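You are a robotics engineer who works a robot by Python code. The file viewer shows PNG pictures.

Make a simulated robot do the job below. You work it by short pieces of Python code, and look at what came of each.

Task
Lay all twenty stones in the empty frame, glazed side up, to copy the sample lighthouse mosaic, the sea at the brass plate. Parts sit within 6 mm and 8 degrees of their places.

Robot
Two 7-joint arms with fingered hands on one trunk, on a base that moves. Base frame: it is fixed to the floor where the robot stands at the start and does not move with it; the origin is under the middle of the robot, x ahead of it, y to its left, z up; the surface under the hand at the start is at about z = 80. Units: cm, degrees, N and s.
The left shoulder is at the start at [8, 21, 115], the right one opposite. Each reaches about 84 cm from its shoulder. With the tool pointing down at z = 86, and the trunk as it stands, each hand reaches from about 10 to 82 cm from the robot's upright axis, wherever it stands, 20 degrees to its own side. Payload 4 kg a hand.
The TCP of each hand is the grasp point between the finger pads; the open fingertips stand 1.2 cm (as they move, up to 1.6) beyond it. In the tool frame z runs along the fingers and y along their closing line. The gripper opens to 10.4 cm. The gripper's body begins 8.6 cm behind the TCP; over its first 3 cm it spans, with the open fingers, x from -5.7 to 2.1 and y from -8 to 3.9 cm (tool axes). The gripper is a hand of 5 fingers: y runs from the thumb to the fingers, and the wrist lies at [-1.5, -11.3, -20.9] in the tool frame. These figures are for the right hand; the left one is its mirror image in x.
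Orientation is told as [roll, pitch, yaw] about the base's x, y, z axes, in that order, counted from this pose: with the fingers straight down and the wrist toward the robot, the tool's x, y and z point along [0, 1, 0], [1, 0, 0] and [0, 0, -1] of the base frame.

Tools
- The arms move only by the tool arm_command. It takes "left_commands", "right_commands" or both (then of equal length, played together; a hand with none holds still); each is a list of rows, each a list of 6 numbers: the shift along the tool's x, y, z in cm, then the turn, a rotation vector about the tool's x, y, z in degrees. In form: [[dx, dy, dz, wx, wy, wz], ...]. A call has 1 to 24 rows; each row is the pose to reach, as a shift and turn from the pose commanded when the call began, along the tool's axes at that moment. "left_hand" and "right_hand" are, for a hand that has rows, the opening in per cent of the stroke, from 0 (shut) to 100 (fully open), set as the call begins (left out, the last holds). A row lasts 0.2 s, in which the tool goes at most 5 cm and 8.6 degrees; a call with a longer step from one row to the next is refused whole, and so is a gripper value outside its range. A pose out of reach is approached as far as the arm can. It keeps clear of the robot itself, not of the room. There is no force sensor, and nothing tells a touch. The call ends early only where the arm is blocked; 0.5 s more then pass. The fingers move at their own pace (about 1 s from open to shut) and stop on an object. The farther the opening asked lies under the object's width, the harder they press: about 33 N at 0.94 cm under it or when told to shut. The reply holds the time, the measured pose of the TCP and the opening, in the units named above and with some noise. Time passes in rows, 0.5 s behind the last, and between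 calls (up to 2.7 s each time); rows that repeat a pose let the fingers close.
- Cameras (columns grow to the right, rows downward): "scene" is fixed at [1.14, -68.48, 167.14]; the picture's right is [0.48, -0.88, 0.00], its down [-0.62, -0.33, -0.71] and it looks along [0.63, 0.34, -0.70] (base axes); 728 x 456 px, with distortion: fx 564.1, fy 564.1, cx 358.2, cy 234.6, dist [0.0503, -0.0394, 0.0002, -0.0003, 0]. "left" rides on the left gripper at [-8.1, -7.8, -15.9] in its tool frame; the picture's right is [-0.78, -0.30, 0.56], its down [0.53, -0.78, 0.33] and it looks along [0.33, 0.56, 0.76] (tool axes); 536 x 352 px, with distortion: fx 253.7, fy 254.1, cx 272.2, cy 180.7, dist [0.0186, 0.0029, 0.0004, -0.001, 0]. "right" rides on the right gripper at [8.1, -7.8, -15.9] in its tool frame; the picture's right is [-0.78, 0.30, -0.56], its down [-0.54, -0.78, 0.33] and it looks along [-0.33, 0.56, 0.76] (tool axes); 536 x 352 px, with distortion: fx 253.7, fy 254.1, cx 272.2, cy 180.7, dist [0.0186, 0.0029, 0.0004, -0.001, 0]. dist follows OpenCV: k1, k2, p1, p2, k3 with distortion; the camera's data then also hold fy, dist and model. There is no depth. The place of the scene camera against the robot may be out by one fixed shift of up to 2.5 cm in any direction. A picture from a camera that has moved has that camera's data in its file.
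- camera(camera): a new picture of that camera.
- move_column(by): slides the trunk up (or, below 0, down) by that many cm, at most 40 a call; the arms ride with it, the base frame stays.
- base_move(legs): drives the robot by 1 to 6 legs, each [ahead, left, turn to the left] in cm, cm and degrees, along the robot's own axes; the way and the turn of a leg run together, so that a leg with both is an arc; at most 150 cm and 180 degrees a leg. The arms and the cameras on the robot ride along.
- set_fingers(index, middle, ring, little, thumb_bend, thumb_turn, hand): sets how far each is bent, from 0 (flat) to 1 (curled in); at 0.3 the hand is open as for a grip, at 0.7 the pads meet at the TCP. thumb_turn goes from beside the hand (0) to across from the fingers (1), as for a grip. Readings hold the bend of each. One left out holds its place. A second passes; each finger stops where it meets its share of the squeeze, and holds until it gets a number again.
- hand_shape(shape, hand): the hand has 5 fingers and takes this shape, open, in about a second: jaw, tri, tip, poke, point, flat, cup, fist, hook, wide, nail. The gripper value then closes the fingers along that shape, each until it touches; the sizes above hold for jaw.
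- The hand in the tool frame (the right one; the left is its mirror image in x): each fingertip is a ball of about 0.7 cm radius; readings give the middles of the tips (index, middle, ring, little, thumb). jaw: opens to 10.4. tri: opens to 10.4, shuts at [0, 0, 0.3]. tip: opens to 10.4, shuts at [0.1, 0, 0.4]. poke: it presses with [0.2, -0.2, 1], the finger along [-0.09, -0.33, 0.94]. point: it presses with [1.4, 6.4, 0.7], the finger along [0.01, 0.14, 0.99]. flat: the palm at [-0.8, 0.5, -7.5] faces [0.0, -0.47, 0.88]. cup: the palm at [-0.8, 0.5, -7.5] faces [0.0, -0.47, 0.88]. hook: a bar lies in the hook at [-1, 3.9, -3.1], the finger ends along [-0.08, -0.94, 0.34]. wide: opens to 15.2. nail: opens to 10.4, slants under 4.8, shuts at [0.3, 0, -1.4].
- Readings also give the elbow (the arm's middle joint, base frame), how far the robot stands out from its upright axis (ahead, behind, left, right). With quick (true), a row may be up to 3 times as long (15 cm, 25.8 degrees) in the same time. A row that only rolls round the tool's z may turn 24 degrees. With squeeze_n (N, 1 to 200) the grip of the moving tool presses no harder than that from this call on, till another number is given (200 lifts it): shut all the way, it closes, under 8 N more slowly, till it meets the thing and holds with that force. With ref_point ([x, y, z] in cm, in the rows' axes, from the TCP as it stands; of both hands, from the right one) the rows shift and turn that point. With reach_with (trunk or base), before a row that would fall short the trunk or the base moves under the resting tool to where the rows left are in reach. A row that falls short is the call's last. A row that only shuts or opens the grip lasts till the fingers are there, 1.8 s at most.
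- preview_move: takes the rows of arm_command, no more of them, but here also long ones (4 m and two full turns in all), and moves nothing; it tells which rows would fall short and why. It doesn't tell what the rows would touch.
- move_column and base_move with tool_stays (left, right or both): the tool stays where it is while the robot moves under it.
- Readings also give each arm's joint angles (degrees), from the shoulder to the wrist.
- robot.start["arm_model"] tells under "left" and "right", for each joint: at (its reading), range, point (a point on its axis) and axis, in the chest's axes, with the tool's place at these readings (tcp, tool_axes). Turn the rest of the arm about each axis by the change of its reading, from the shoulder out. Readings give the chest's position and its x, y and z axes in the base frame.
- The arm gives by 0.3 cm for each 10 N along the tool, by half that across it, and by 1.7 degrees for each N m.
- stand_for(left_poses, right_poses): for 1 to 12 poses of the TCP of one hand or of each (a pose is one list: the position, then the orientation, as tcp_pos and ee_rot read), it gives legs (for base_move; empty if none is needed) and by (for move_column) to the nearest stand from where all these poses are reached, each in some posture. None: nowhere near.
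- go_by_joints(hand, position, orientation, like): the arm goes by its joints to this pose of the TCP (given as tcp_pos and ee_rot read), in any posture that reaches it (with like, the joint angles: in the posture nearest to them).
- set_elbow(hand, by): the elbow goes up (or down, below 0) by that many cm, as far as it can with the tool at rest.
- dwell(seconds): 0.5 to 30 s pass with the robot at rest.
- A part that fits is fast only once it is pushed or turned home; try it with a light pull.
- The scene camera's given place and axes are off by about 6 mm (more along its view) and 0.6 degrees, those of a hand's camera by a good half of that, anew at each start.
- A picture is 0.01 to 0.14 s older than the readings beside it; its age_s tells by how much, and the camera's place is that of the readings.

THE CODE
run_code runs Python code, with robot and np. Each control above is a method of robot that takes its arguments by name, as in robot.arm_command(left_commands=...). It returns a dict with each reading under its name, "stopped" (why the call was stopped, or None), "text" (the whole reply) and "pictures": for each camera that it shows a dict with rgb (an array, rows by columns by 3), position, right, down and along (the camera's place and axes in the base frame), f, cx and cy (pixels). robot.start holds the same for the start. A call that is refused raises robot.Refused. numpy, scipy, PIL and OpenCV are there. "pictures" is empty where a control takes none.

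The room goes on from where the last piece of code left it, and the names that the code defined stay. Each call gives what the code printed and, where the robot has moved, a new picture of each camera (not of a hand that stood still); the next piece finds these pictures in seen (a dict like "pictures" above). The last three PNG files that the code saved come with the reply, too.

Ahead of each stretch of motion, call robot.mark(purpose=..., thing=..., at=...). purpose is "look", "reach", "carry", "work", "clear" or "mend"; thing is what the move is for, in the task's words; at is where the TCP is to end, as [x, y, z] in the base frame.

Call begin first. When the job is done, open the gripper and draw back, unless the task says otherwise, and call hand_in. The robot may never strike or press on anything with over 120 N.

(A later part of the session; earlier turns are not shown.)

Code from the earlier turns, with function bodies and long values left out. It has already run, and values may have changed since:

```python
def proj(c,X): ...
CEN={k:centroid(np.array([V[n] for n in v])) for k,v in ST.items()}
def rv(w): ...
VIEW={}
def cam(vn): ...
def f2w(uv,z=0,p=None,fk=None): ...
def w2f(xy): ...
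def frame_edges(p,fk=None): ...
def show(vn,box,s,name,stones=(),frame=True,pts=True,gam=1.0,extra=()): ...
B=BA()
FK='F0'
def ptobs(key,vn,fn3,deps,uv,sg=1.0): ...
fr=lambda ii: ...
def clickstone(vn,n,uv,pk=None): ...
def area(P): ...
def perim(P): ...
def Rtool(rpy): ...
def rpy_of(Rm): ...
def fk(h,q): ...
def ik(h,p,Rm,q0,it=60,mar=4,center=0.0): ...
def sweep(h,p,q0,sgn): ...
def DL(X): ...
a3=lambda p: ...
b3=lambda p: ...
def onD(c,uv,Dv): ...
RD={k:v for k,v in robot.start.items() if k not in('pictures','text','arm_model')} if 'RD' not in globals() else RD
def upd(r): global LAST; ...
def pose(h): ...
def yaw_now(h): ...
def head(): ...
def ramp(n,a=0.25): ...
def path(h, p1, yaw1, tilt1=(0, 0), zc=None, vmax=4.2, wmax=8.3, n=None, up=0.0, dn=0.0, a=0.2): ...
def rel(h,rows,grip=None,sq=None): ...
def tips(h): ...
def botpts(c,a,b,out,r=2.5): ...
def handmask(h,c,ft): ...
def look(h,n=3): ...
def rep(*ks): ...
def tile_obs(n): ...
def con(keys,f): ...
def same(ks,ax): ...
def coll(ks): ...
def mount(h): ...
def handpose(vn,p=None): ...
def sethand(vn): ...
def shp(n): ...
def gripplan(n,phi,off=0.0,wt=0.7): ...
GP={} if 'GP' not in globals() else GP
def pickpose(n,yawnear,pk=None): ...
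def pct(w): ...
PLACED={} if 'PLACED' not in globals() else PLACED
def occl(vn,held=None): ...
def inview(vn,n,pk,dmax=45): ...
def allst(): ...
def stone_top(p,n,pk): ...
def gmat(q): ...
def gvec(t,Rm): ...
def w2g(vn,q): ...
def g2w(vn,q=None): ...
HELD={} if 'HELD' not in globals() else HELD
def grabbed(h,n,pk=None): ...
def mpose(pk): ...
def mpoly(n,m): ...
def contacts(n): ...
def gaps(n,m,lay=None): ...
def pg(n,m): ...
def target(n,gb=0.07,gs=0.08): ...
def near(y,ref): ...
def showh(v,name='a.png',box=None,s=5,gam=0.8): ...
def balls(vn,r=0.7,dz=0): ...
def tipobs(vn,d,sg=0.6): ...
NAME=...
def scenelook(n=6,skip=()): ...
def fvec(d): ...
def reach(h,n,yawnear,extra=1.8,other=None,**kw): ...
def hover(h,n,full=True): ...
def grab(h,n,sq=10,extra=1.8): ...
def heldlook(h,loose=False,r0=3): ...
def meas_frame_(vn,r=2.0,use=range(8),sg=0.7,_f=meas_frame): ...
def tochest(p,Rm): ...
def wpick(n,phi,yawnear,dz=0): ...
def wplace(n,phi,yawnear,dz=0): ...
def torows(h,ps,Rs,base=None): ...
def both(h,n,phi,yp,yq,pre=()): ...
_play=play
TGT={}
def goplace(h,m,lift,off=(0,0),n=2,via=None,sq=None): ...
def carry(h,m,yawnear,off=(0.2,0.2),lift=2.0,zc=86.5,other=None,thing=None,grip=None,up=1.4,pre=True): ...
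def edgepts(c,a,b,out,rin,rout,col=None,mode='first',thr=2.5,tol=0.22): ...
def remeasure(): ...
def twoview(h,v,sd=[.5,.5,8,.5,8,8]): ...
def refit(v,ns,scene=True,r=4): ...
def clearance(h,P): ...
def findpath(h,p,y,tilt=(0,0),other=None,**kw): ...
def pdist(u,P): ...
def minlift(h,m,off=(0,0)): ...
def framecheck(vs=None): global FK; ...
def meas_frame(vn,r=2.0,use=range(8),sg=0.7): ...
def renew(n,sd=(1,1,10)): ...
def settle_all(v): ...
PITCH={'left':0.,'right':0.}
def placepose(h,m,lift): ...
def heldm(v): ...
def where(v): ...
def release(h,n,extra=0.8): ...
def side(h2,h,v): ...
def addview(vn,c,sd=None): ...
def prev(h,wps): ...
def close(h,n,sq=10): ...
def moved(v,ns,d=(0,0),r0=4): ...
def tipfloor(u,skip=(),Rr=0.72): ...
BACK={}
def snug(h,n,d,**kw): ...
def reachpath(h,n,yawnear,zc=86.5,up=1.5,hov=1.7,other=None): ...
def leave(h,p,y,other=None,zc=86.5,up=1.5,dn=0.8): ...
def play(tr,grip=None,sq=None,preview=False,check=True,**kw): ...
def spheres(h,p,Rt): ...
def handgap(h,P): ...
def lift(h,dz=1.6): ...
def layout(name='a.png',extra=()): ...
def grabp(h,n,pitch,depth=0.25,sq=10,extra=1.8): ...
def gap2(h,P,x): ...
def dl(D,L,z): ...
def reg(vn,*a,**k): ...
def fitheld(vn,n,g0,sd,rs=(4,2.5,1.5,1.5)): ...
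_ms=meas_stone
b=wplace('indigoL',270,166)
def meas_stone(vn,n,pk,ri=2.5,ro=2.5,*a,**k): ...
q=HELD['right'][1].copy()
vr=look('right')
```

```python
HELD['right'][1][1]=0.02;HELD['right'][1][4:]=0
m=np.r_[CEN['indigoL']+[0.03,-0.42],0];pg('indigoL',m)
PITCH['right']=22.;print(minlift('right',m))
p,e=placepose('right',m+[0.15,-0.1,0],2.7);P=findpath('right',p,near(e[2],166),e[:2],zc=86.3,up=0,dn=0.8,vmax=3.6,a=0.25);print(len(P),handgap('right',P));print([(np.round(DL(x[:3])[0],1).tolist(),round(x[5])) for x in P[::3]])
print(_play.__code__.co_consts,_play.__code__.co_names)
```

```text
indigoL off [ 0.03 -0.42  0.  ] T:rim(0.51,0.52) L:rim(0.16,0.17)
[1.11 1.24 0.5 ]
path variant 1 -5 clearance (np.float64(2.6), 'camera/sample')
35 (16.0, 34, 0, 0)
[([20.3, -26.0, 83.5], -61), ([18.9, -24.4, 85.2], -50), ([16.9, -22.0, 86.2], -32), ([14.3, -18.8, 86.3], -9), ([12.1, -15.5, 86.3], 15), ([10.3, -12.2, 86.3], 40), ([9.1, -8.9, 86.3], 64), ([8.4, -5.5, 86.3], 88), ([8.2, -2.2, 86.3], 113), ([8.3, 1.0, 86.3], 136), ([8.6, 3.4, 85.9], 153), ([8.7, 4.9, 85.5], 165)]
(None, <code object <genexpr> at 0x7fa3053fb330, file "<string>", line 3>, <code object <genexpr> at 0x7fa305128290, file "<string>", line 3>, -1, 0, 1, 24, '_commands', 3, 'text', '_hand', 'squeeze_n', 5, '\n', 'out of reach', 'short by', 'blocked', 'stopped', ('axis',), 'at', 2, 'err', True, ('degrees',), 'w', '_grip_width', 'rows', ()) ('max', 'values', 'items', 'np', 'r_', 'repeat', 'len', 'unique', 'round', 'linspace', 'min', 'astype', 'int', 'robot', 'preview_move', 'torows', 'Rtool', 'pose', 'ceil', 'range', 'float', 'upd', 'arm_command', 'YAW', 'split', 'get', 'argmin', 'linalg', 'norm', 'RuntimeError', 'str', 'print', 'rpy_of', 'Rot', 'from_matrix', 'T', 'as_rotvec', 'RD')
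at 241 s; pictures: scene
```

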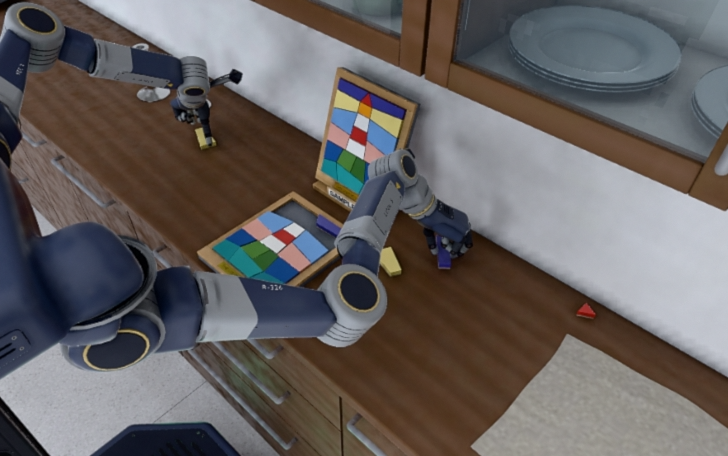

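```python
vr=carry('right',m,166,off=(0.15,-0.1),lift=2.7,zc=86.3,up=0,pre=False)
print(RD['right_joint angles'])
showh(vr,gam=0.6)
```

```text
path variant 1 -5 clearance (np.float64(2.6), 'camera/sample')
right at [ 76.36 -13.03  84.85] [ -0.2  21.7 164.7] err [0.22 0.06 0.14] [ 0.26  0.24 -0.33] w 1.87 rows 35
held indigoL [-0.18 -0.15 88.52 -0.    0.03  1.13] change [-0.04 -0.17 -1.97 -0.01  0.06  1.  ] sd [0.02 0.02 0.38 0.03 0.49 0.4 ] [ 0.65 85.  ]
R_133 stones ['tealL', 'tealM', 'dblueL', 'greenR', 'greenL', 'pinkL', 'pinkR', 'white2', 'blueR', 'red', 'white1', 'indigoR'] res (0.227731187592208, 1532) v [ 0.06  0.07 -0.13 -0.1   0.02 -0.09]
hand by picture [ 76.44 -13.08  85.01] [ -0.26  21.76 164.68] minus reading [ 0.08 -0.05  0.16] [ 0.04 -0.08  0.  ]
indigoL off [-0.07 -0.09 -2.35] T:rim(0.37,0.03) L:rim(0.12,0.03)
  underside corners over floor [2.2  2.02 2.97 3.08] tips over their floor [np.float64(1.9), np.float64(1.83), np.float64(2.56)]
[-17.4, 82.3, -76.4, 20.6, 84.2, -99.2, -141.1]
at 249 s; pictures: scene, right, a.png
```

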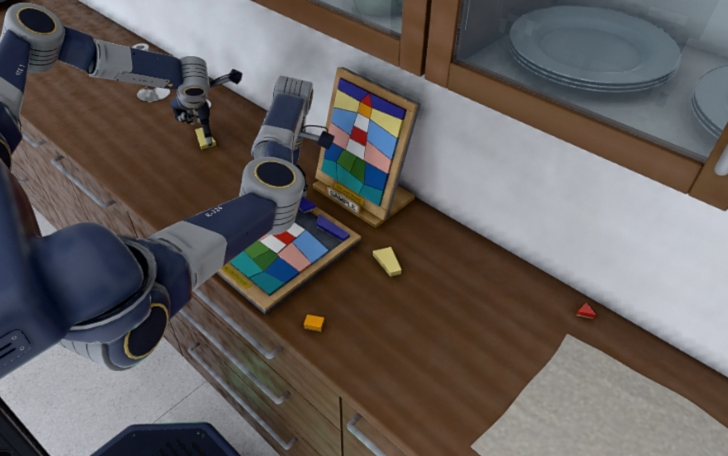

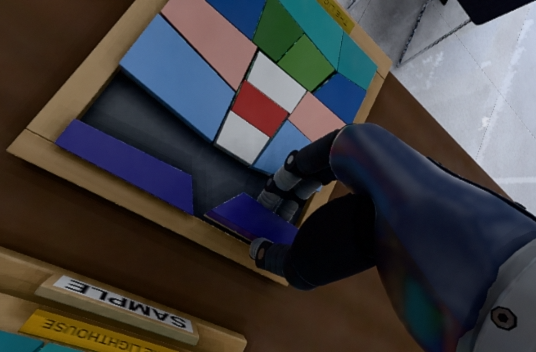

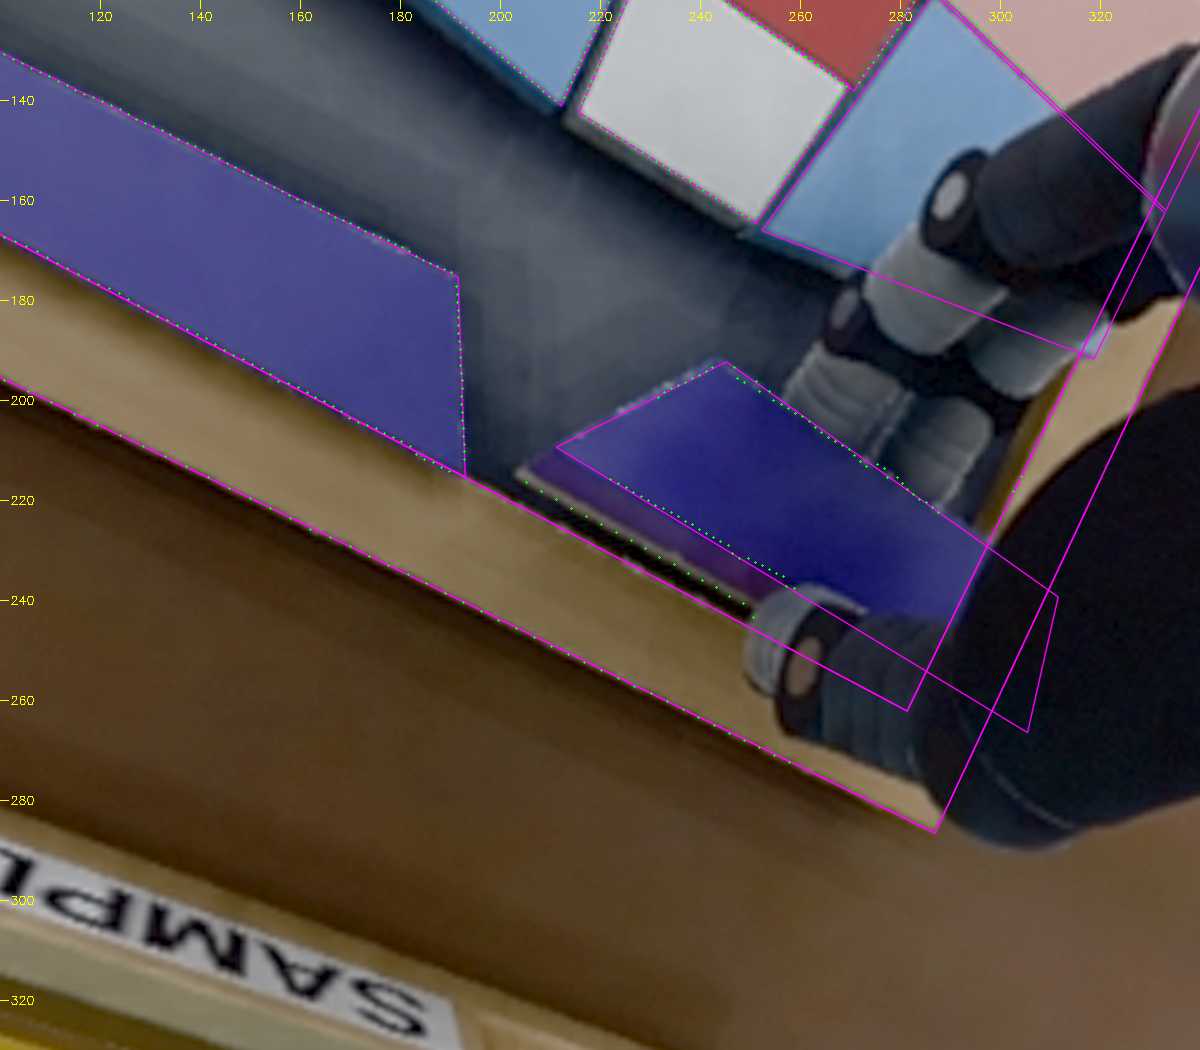

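```python
QI=np.array([-0.14,0.0,90.4,0.0,0,0])
def fixheld(h,v,q):
    B.p['g_'+v][:]=q;HELD[h]=(HELD[h][0],q.copy(),v);return where(v)
fixheld('right',vr,QI);print(minlift('right',m))
showh(vr,box=(180,160,320,280),s=8,gam=0.6)
```

```text
indigoL off [ 0.08 -0.15 -0.46] T:rim(0.28,0.22) L:rim(0.22,0.21)
  underside corners over floor [2.15 2.06 2.98 2.99] tips over their floor [np.float64(1.9), np.float64(1.83), np.float64(2.56)]
[1.1  1.18 0.5 ]
at 249 s; pictures: a.png
```

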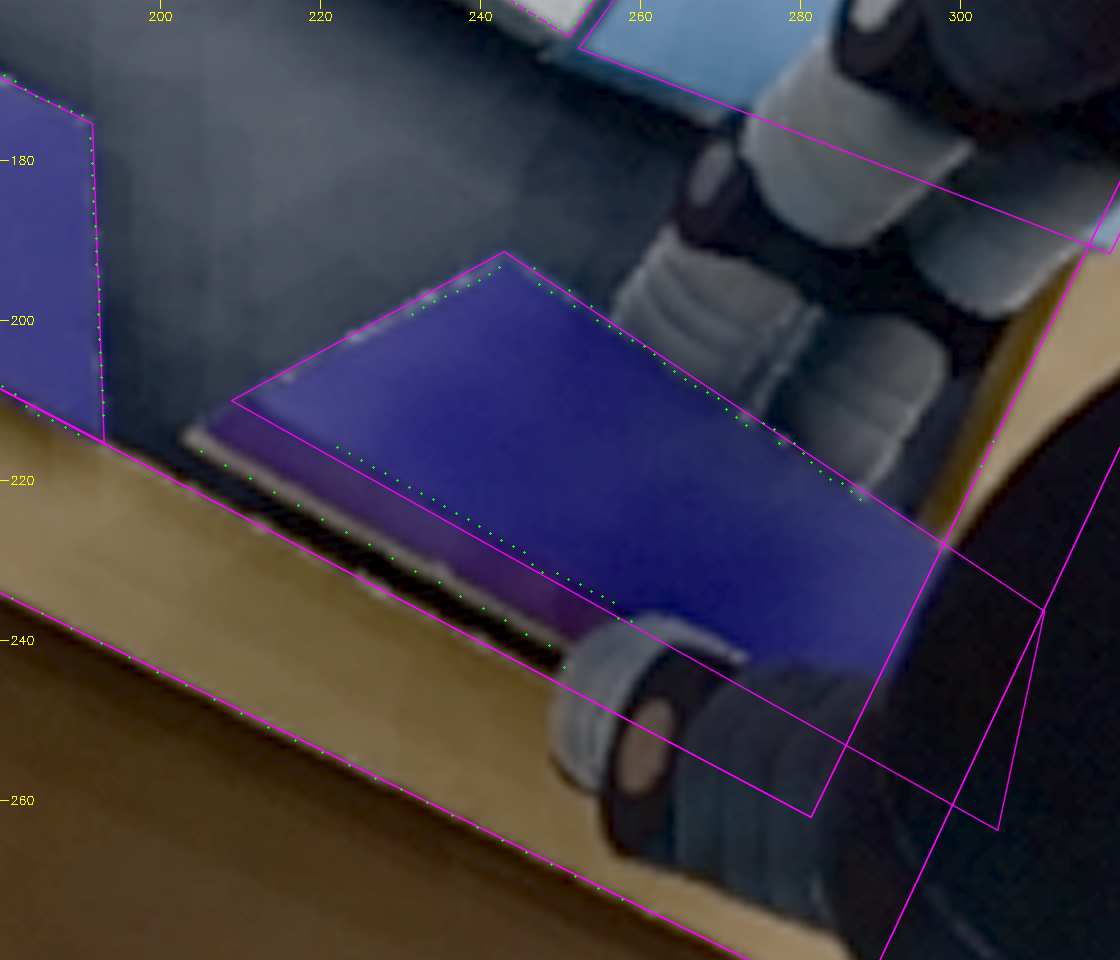

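```python
vr=goplace('right',m,1.15,off=(0.02,0.0),via=[((0.08,-0.05),2.3),((0.05,-0.03),1.6)],sq=7)
fixheld('right',vr,QI)
showh(vr,box=(180,160,320,280),s=8,gam=0.6)
```

```text
right at [ 76.21 -12.9   83.37] [  0.   22.3 165.3] err [-0.15  0.11  0.11] [-0.08 -0.29  0.11] w 1.84 rows 3
held indigoL [-0.15 -0.05 89.04  0.    0.13  1.16] change [-0.01 -0.05 -1.36 -0.01  0.16  1.03] sd [0.02 0.01 0.31 0.03 0.47 0.37] [ 0.35 98.  ]
R_134 stones ['tealL', 'tealM', 'dblueL', 'greenR', 'greenL', 'pinkL', 'pinkR', 'white2', 'blueR', 'red', 'white1', 'indigoR'] res (0.2291566741622964, 1541) v [ 0.04  0.01  0.02 -0.11  0.05 -0.04]
hand by picture [ 76.25 -13.    83.3 ] [ -0.07  22.33 165.2 ] minus reading [ 0.04 -0.1  -0.07] [ 0.05 -0.05 -0.07]
indigoL off [ 0.   -0.31 -1.36] T:rim(0.51,0.32) L:rim(0.16,0.12)
  underside corners over floor [0.45 0.32 1.3  1.35] tips over their floor [np.float64(0.17), np.float64(0.1), np.float64(0.87)]
indigoL off [ 0.05 -0.34  0.02] T:rim(0.43,0.44) L:rim(0.18,0.19)
  underside corners over floor [0.42 0.35 1.3  1.28] tips over their floor [np.float64(0.17), np.float64(0.1), np.float64(0.87)]
at 251 s; pictures: scene, right, a.png
```

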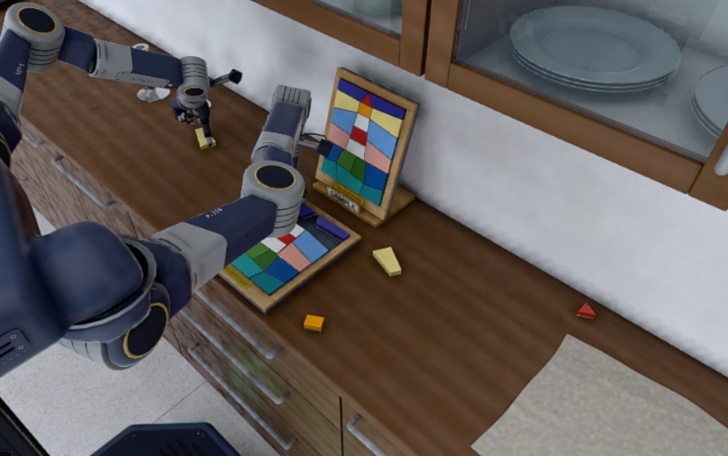

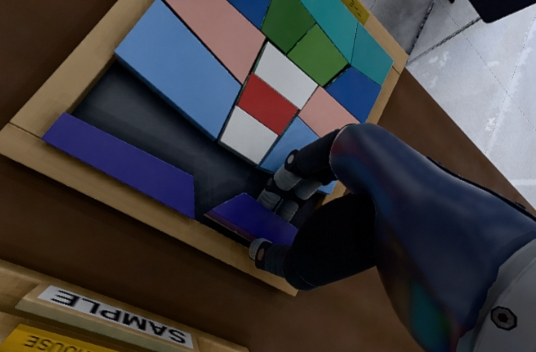

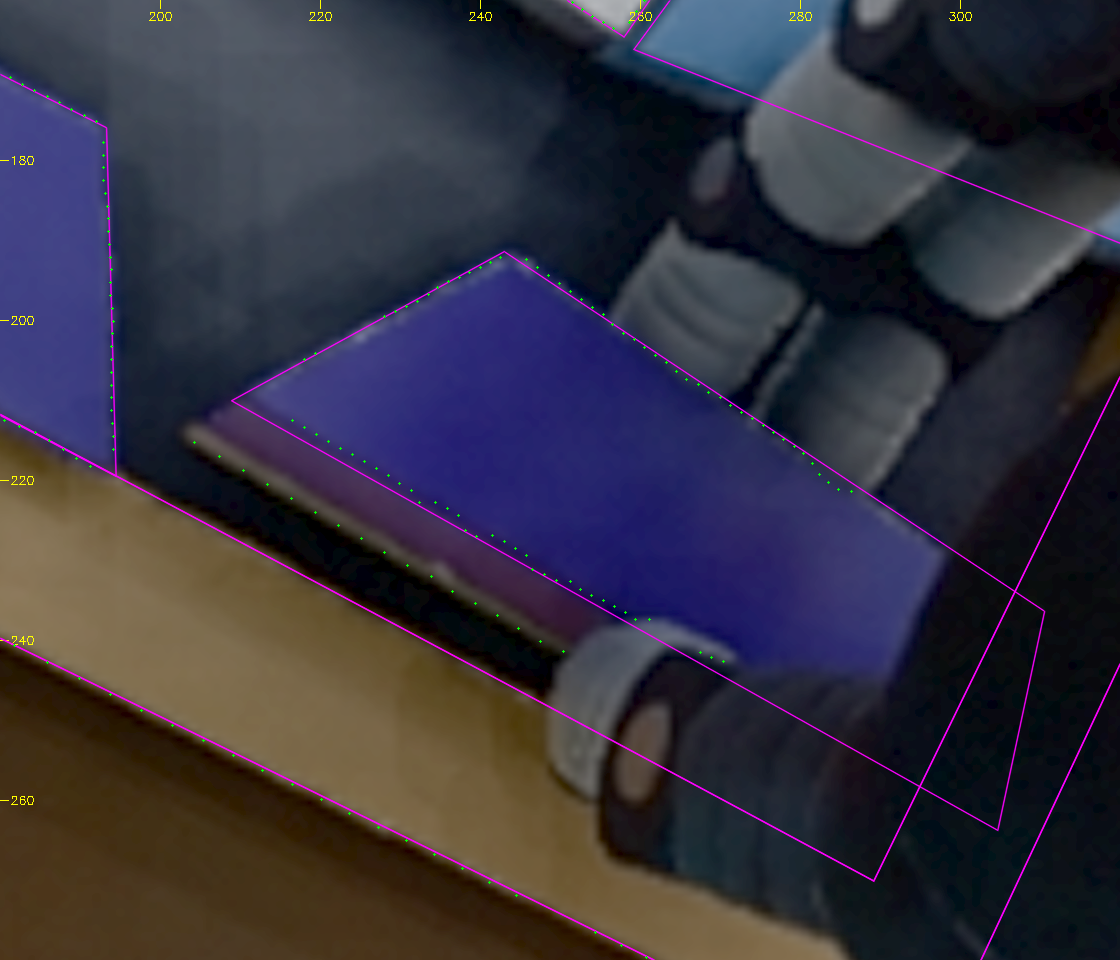

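```python
r=play({'right':np.array([np.r_[pose('right')[0]-[0,0,0.25],RD['right_ee_rot'][:2],yaw_now('right')]])})
vr=heldlook('right');fixheld('right',vr,QI)
vr=release('right','indigoL',extra=0.4)
showh(vr,box=(180,160,320,280),s=8,gam=0.6)
```

```text
right at [ 76.24 -12.92  83.32] [  0.   22.3 165.3] err [-0.01  0.08  0.27] [-0.05  0.05  0.07] w 1.83 rows 1
held indigoL [-0.16 -0.02 89.03 -0.   -0.07  0.69] change [-0.02 -0.02 -1.37 -0.01 -0.04  0.56] sd [0.02 0.02 0.34 0.03 0.48 0.35] [ 0.19 82.  ]
R_135 stones ['tealL', 'tealM', 'dblueL', 'greenR', 'greenL', 'pinkL', 'pinkR', 'white2', 'blueR', 'red', 'white1', 'indigoR'] res (0.22767891373498844, 1531) v [ 0.07  0.01  0.02 -0.11  0.05 -0.02]
hand by picture [ 76.28 -13.03  83.26] [ -0.12  22.28 165.14] minus reading [ 0.04 -0.11 -0.06] [ 0.11 -0.01 -0.12]
indigoL off [ 0.06 -0.32 -0.03] T:rim(0.41,0.41) L:rim(0.20,0.20)
  underside corners over floor [0.39 0.31 1.25 1.25] tips over their floor [np.float64(0.14), np.float64(0.06), np.float64(0.81)]
R_136 stones ['tealL', 'tealM', 'dblueL', 'greenR', 'greenL', 'pinkL', 'pinkR', 'white2', 'blueR', 'red', 'white1', 'indigoR', 'indigoL'] res (0.23007062585757063, 1621) v [-0.02  0.03 -0.02 -0.13 -0.09  0.08]
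hand by picture [ 76.35 -13.1   83.25] [ -0.2   22.32 165.03] minus reading [-0.07 -0.09  0.01] [-0.03 -0.12 -0.07]
indigoL off [ 0.07 -0.22 -2.44] T:rim(0.50,0.16) L:rim(0.26,0.17)
at 252 s; pictures: scene, right, a.png
```

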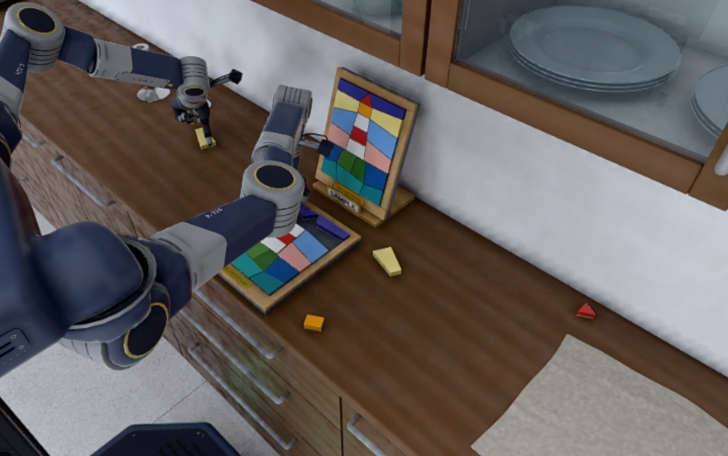

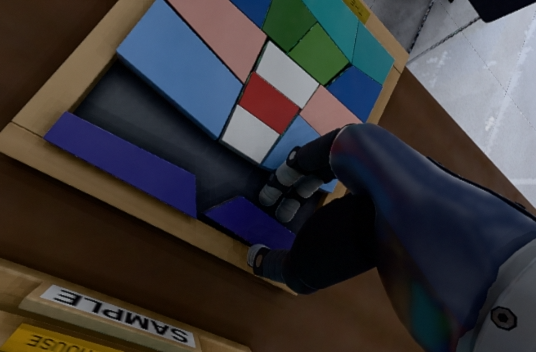

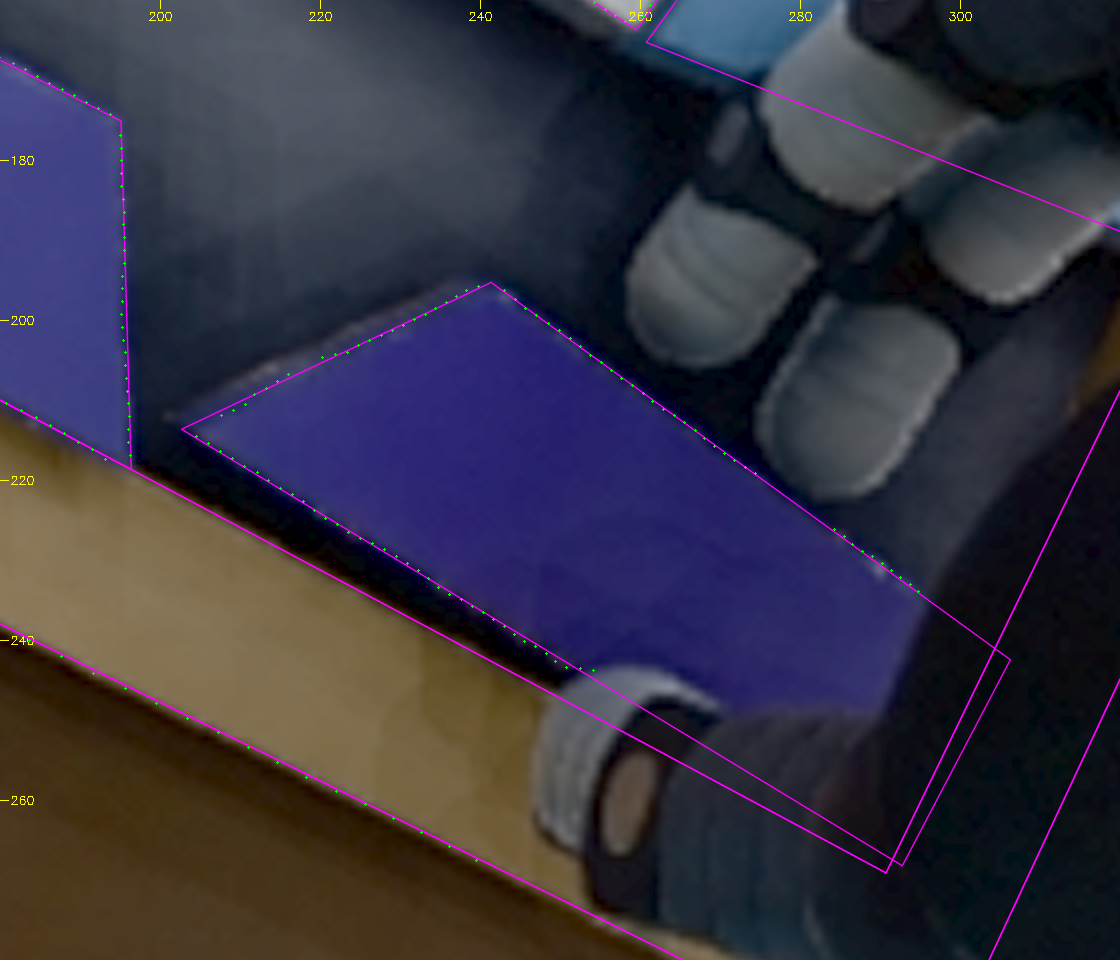

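```python
def push(h,n,d,fingers=(0,1),reff=0.68,extra=0.03,dz=0.0,dpitch=0,others=()):
    d=np.array(d,float);u_=d/np.linalg.norm(d);P=mpoly(n,mpose(PLACED[n]));T=tips(h)[list(fingers)]
    fr=np.mean([pdist(w2f(t),P)-reff for t in T]);print('free',[round(pdist(w2f(t),P)-reff,2) for t in T],'tip z over floor',(T[:,2]-B.p['fz'][0]).round(2))
    p0=pose(h)[0];e=np.r_[RD[h+'_ee_rot'][:2],yaw_now(h)];tot=fr+np.linalg.norm(d)+extra
    rows=np.array([np.r_[p0+np.r_[fvec(u_*tot*s),dz*min(1,2*s)],e] for s in(0.35,0.75,1.0)])
    t=_play({h:rows},preview=True);assert 'every row' in t,t
    robot.mark(purpose='work',thing=NAME[n],at=rows[-1][:3].round(2).tolist());TGT.pop(h,None);play({h:rows},check=False);TGT.pop(h,None)
    k=renew(n);B.p[k][:2]+=fvec(d*0.9);B.p[k][2]=0.7*near(B.p[FK][2],B.p[k][2])+0.3*B.p[k][2];B.pr[k]=(B.p[k].copy(),np.array([.3,.3,3.]))
    for o in others:renew(o,(.1,.1,1))
    v=look(h);reg(v,new=[n]+list(others),r0=3.5);sethand(v)
    for o in [n]+list(others):pg(o,mpose(PLACED[o]))
    BACK[h]=np.r_[fvec(-u_*0.4),0];return v
vr=push('right','indigoL',(0,0.28))
showh(vr,box=(180,160,320,280),s=8,gam=0.6)
```

```text
free [np.float64(0.45), np.float64(0.18)] tip z over floor [0.75 1.04]
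right at [ 76.74 -13.03  83.27] [ -0.1  21.8 165. ] err [-0.22  0.22  0.02] [ 0.04  0.53 -0.07] w 2.71 rows 3
R_137 stones ['tealL', 'dblueL', 'greenR', 'greenL', 'pinkL', 'pinkR', 'white2', 'blueR', 'red', 'white1', 'indigoR', 'indigoL'] res (0.2408909656076514, 1502) v [-0.05 -0.01 -0.03 -0.06  0.    0.01]
hand by picture [ 76.84 -13.21  83.31] [ -0.26  21.9  164.9 ] minus reading [ 0.1  -0.18  0.04] [ 0.12 -0.13 -0.04]
indigoL off [ 0.08 -0.2  -1.92] T:rim(0.45,0.18) L:rim(0.26,0.19)
at 253 s; pictures: scene, right, a.png
```

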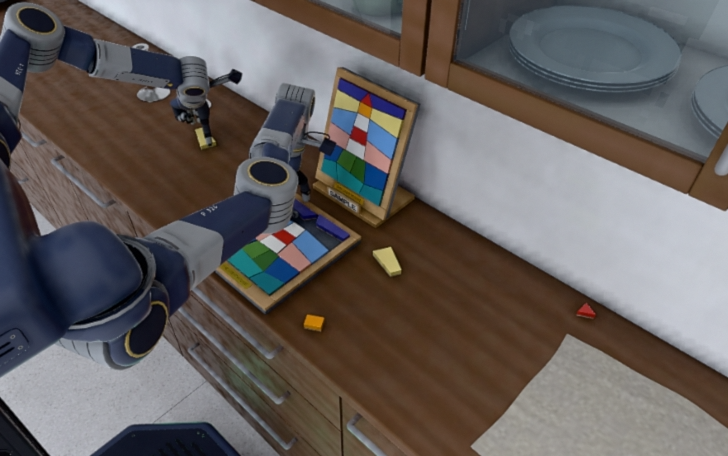

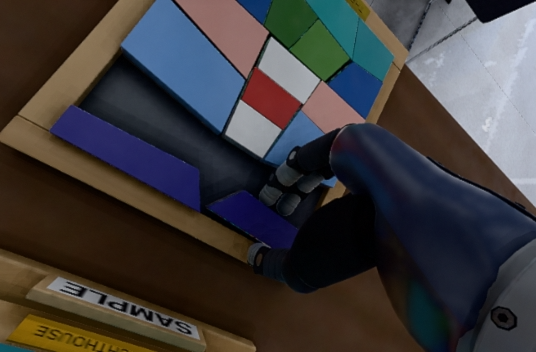

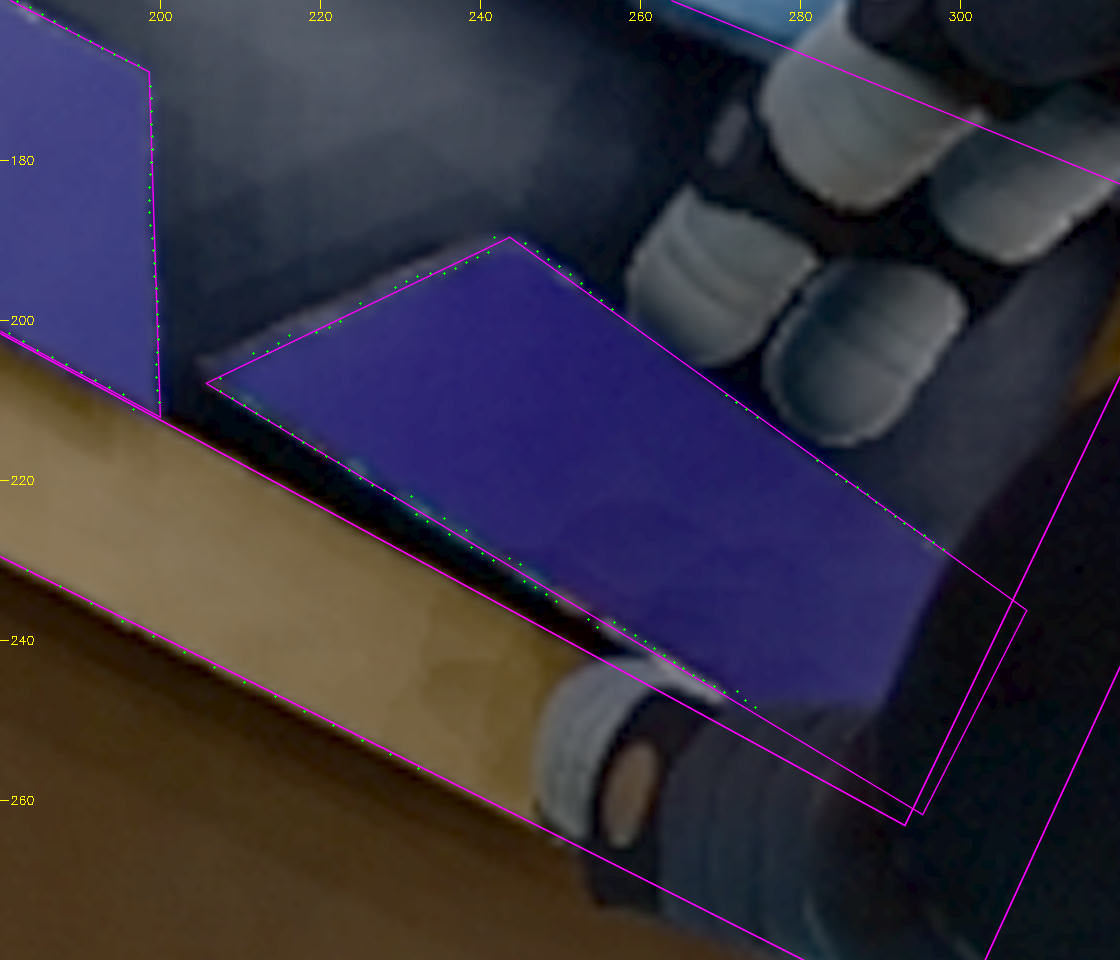

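```python
for i in range(3):
    vv=look('right',1);print(np.array(RD['right_fingertips'])[[0,1,4]].tolist(),RD['right_bend'])
sethand(vr);T=tips('right')[[0,1,4]];P=mpoly('indigoL',mpose(PLACED['indigoL']));print([w2f(t).round(2) for t in T],(T[:,2]-B.p['fz'][0]).round(2),[round(pdist(w2f(t),P),2) for t in T])
print(VIEW['R_136']['ft'],VIEW[vr]['ft'])
vs=look('scene',4);u=proj(cam(vs),f2w((6,20),82.6));show(vs,(u[0]-40,u[1]-30,u[0]+40,u[1]+30),14,'b.png',allst(),gam=.6)
```

```text
[[0.87, 2.12, 0.42], [-0.9, 2.29, 0.51], [0.06, -2.34, 0.26]] [0.59, 0.57, 1.0, 1.0, 0.6, 1.0]
[[0.87, 2.12, 0.42], [-0.9, 2.29, 0.51], [0.06, -2.34, 0.26]] [0.59, 0.57, 1.0, 1.0, 0.6, 1.0]
[[0.87, 2.12, 0.42], [-0.9, 2.29, 0.51], [0.06, -2.34, 0.26]] [0.59, 0.57, 1.0, 1.0, 0.6, 1.0]
hand by picture [ 76.84 -13.21  83.31] [ -0.26  21.9  164.9 ] minus reading [ 0.1  -0.18  0.04] [ 0.12 -0.13 -0.04]
[array([ 4.77, 18.64]), array([ 3.  , 18.53]), array([ 4.01, 22.72])] [0.82 0.68 2.64] [np.float64(0.67), np.float64(0.9), np.float64(0.96)]
[[ 0.87  2.12  0.42]
 [-0.99  1.64  0.31]
 [-2.46 -0.39 -6.57]
 [-3.69 -0.59 -6.97]
 [ 0.06 -2.34  0.26]] [[ 0.87  2.12  0.42]
 [-0.9   2.29  0.51]
 [-2.46 -0.39 -6.57]
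 [-3.69 -0.59 -6.97]
 [ 0.06 -2.34  0.26]]
at 253 s; pictures: b.png
```

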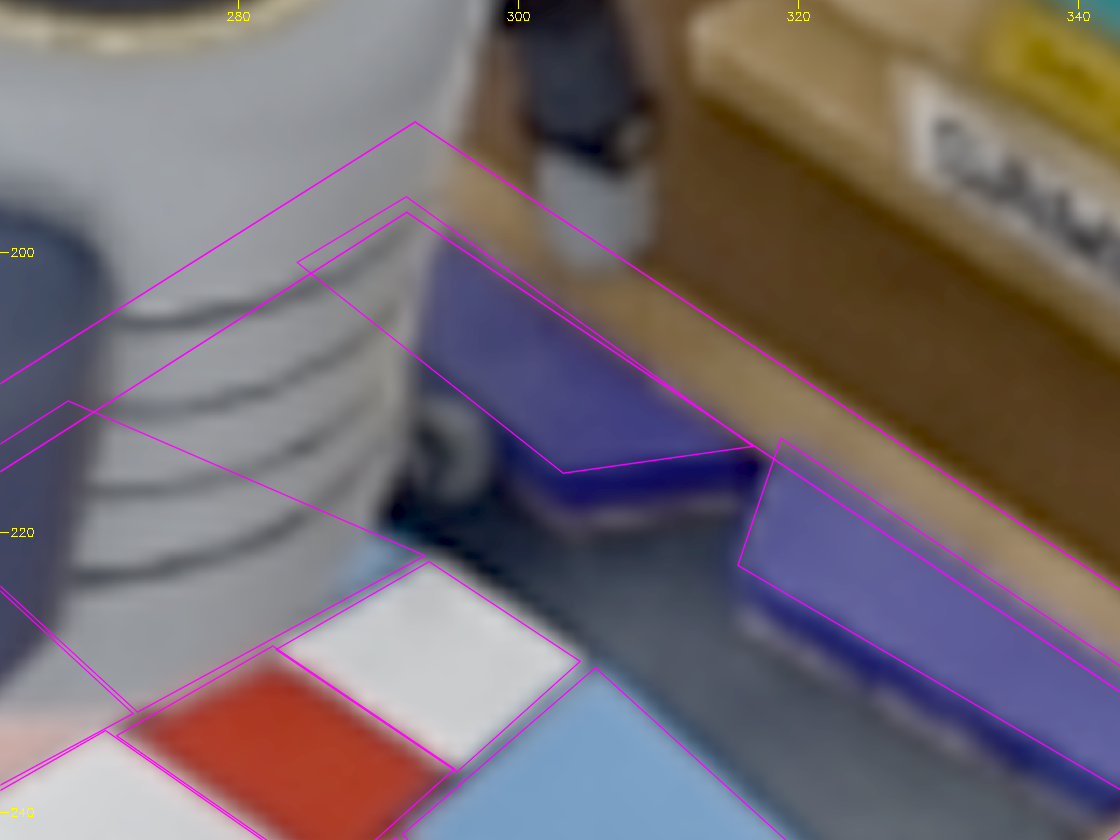

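```python
vr=push('right','indigoL',(0,0.3),fingers=(0,),reff=0.66,extra=0.08,dz=0.28)
print(np.array(RD['right_fingertips'])[[0,1,4]].tolist())
showh(vr,box=(180,160,320,280),s=8,gam=0.6)
```

```text
free [np.float64(0.01)] tip z over floor [0.82]
right at [ 77.16 -13.2   83.29] [  0.1  22.2 165.3] err [-0.06  0.11 -0.3 ] [-0.4  -0.21  0.26] w 2.72 rows 3
R_142 stones ['tealL', 'dblueL', 'greenR', 'greenL', 'pinkL', 'pinkR', 'white2', 'blueR', 'red', 'white1', 'indigoR', 'indigoL'] res (0.2560556025223454, 1489) v [ 0.01 -0.   -0.03 -0.1   0.    0.06]
hand by picture [ 77.09 -13.22  83.29] [ -0.03  22.25 165.2 ] minus reading [-0.07 -0.02  0.  ] [ 0.1  -0.07 -0.05]
indigoL off [ 0.1  -0.04 -0.96] T:rim(0.21,0.07) L:rim(0.25,0.22)
[[0.87, 2.12, 0.42], [-0.81, 2.26, 0.38], [0.06, -2.34, 0.26]]
at 255 s; pictures: scene, a.png
```

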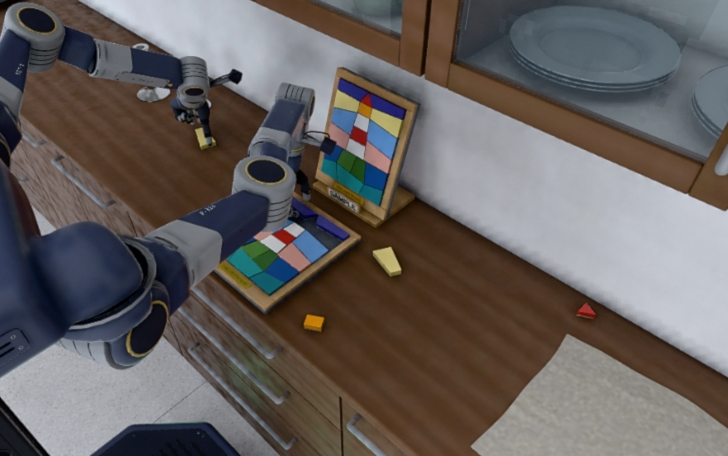

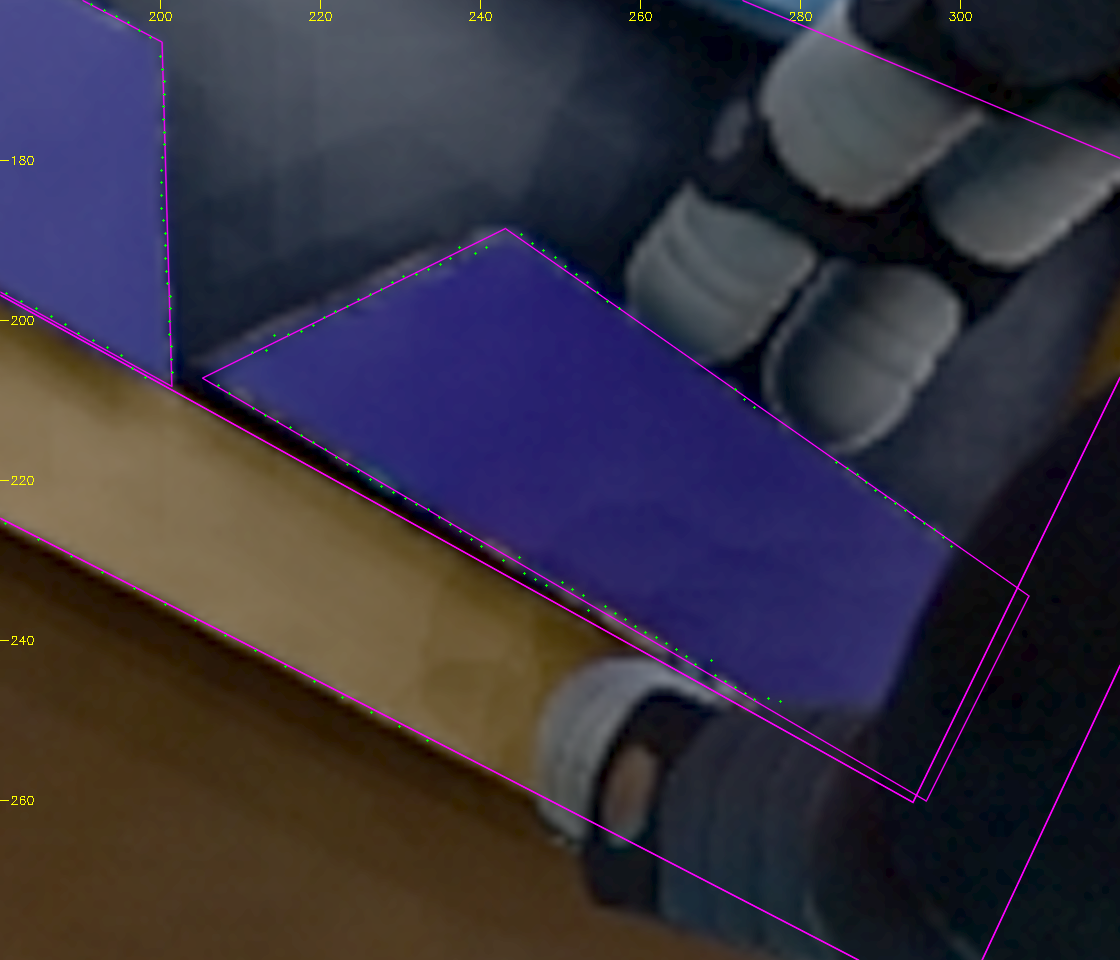

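```python
DEPTH=0.3
GP['yellowL']=gripplan('yellowL',180);print(GP['yellowL'])
BACK['right']=BACK['right']+[0,0,0.25]
P,p=reachpath('right','yellowL',46,zc=86.5,up=1.7);print(len(P),P[:6].round(1))
robot.mark(purpose='reach',thing=NAME['yellowL'],at=p.round(2).tolist())
k=6
play({'right':P[:k]});TGT.pop('right',None)
play({'right':P[k:]},grip={'right':pct(GP['yellowL']['w']+1.8)})
vr=hover('right','yellowL')
showh(vr)
```

```text
yellowL finger edge spans [-1.7  2.2] thumb edge [-1.5  0.8] width 6.66 phi 179.9
{'c': array([ 0.3418057 , -0.00042778]), 'phi': np.float64(179.92829202830433), 'w': np.float64(6.659523013541531)}
path variant 1 0 clearance (np.float64(6.0), 'wrist/sample')
20 [[ 76.7 -13.1  83.6  -0.   22.2 165.2]
 [ 76.7 -13.1  84.9  -0.   22.2 165.2]
 [ 76.6 -13.8  85.5  -0.   21.6 162. ]
 [ 76.5 -14.8  85.9  -0.   20.7 156.8]
 [ 76.3 -16.1  86.2  -0.   19.5 150.4]
 [ 76.  -17.7  86.4  -0.   18.  142.7]]
right at [ 76.02 -17.64  86.49] [  0.   18.1 142.8] err [-0.03  0.03  0.05] [-0.06 -0.04  0.05] w 2.75 rows 6
right at [ 73.28 -37.03  82.95] [ 0.4  0.1 46.6] err [ 0.02  0.11 -0.21] [ 0.2   0.36 -0.01] w 8.36 rows 14
R_143 stones ['yellowL', 'pinkR', 'blueR', 'indigoR'] res (0.18206123433865098, 622) v [ 0.05 -0.06  0.02  0.    0.01 -0.05]
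full (0.15034448986538923, 76423)
hand by picture [ 73.28 -37.17  83.03] [ 0.35  0.19 46.49] minus reading [-0.   -0.14  0.08] [-0.1   0.03 -0.11]
to go [-0.02  0.03 -1.58] 0.1
at 260 s; pictures: scene, right, a.png
```

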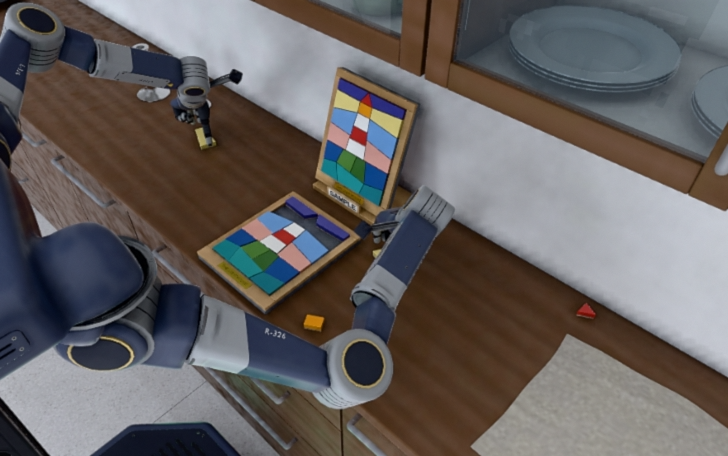

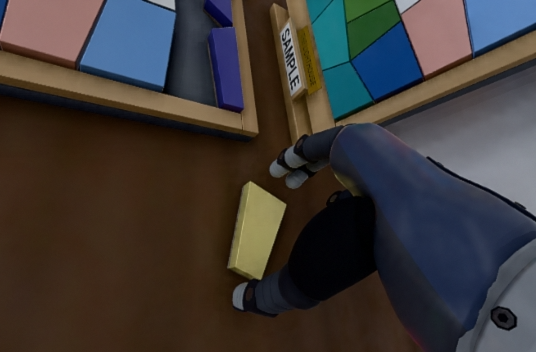

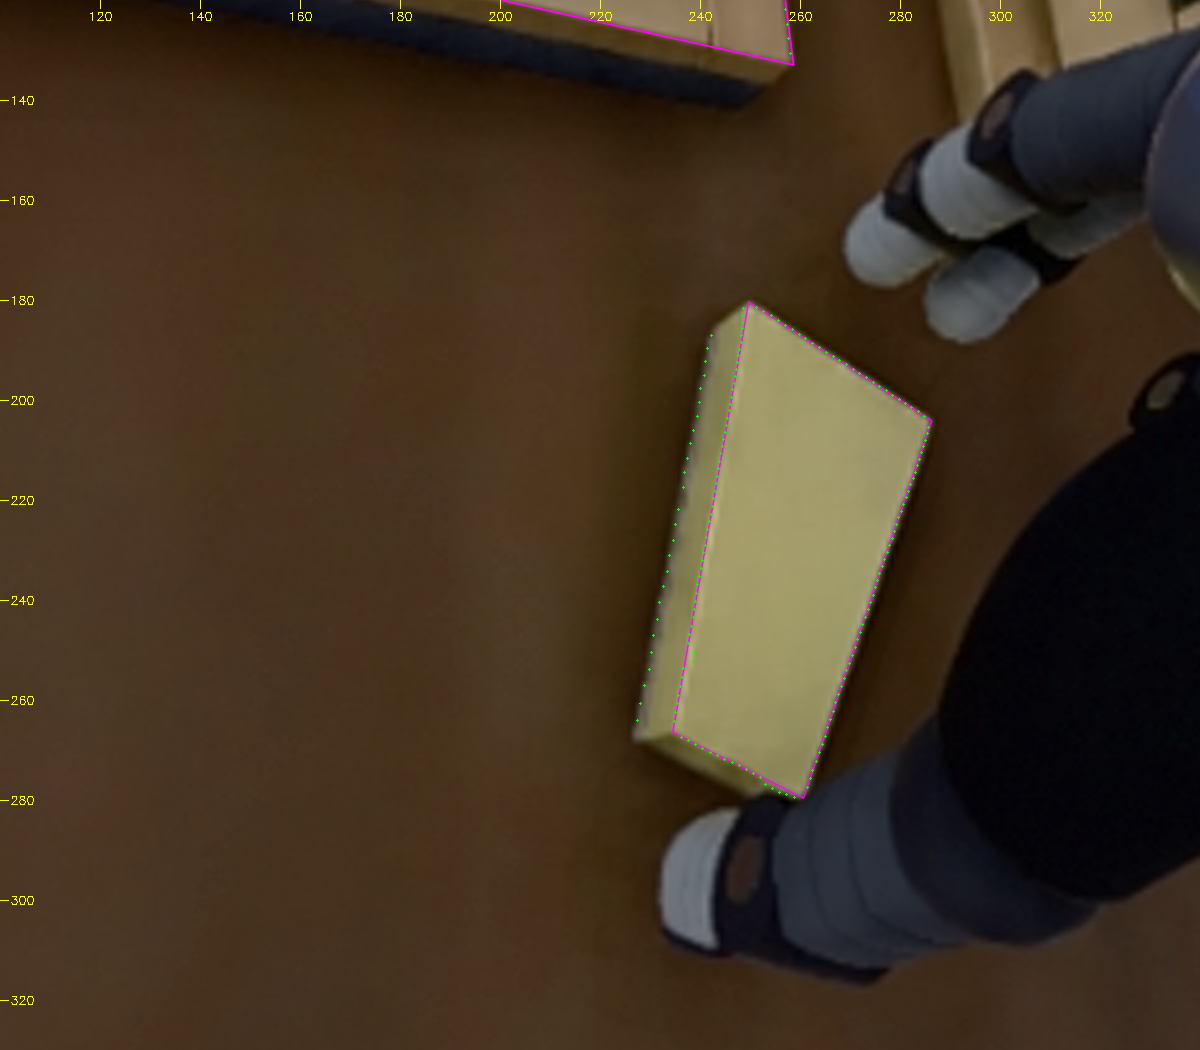

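```python
vs=framecheck();u=proj(cam(vs),f2w((9,18),82.6));show(vs,(u[0]-50,u[1]-35,u[0]+50,u[1]+35),12,'b.png',allst(),gam=.7)
vr=grabp('right','yellowL',-0.8,0.3)
vr=lift('right')
showh(vr)
m=target('yellowL',gb=0.2,gs=0.1);PITCH['right']=-4.;print(minlift('right',m))
```

```text
frame moved [ 0.02   0.013 -0.017]
planned depths [0.33 0.27] [ 73.26 -37.14  81.45]
right at [ 73.5  -37.13  81.45] [-0.4 -1.  46.6] err [0.23 0.02 0.05] [-0.13 -0.43 -0.02] w 8.36 rows 2
open tips under top [0.27 0.2  0.27]
width 6.32 of 6.66 [[0.87, 3.96, 0.33], [-0.92, 3.95, 0.47], [-0.05, -3.77, 0.29]]
R_145 stones ['blueR', 'indigoR'] res (0.14924328525967243, 316) v [-0.05 -0.08 -0.   -0.11 -0.01 -0.02]
held yellowL [   0.43   -0.02 -179.51   -0.07    0.29    0.92] change [ 0.09 -0.05  0.19  0.01 -0.2   0.03] sd [0.01 0.01 0.16 0.02 0.17 0.18] [  0.15 163.  ]
hand by picture [ 73.27 -37.16  81.47] [-0.49 -0.89 46.39] minus reading [-0.23 -0.01  0.  ] [-0.14  0.01 -0.21]
tip centres under top [0.21 0.33 0.28]
width 6.2 [[0.96, 3.89, 0.39], [-0.92, 3.95, 0.47], [-0.05, -3.77, 0.29]]
held yellowL [   0.51   -0.11 -179.8    -0.09    2.11    1.41] change [ 0.08 -0.08 -0.29 -0.02  1.82  0.49] sd [0.02 0.01 0.24 0.03 0.28 0.32] [  0.42 159.  ]
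R_146 stones ['pinkR', 'blueR', 'indigoR'] res (0.196523949119785, 443) v [-0.03 -0.05 -0.02 -0.09  0.05  0.01]
hand by picture [ 73.21 -37.2   83.05] [-0.46 -0.92 46.42] minus reading [-0.16 -0.14  0.06] [-0.1   0.02 -0.18]
yellowL off [-0.02 -0.22 -0.35] B:blueL(0.37,0.33) T:indigoL(0.30,0.40) L:rim(0.13,0.10)
[0.58 0.59 0.47]
at 263 s; pictures: scene, right, b.png, a.png
```

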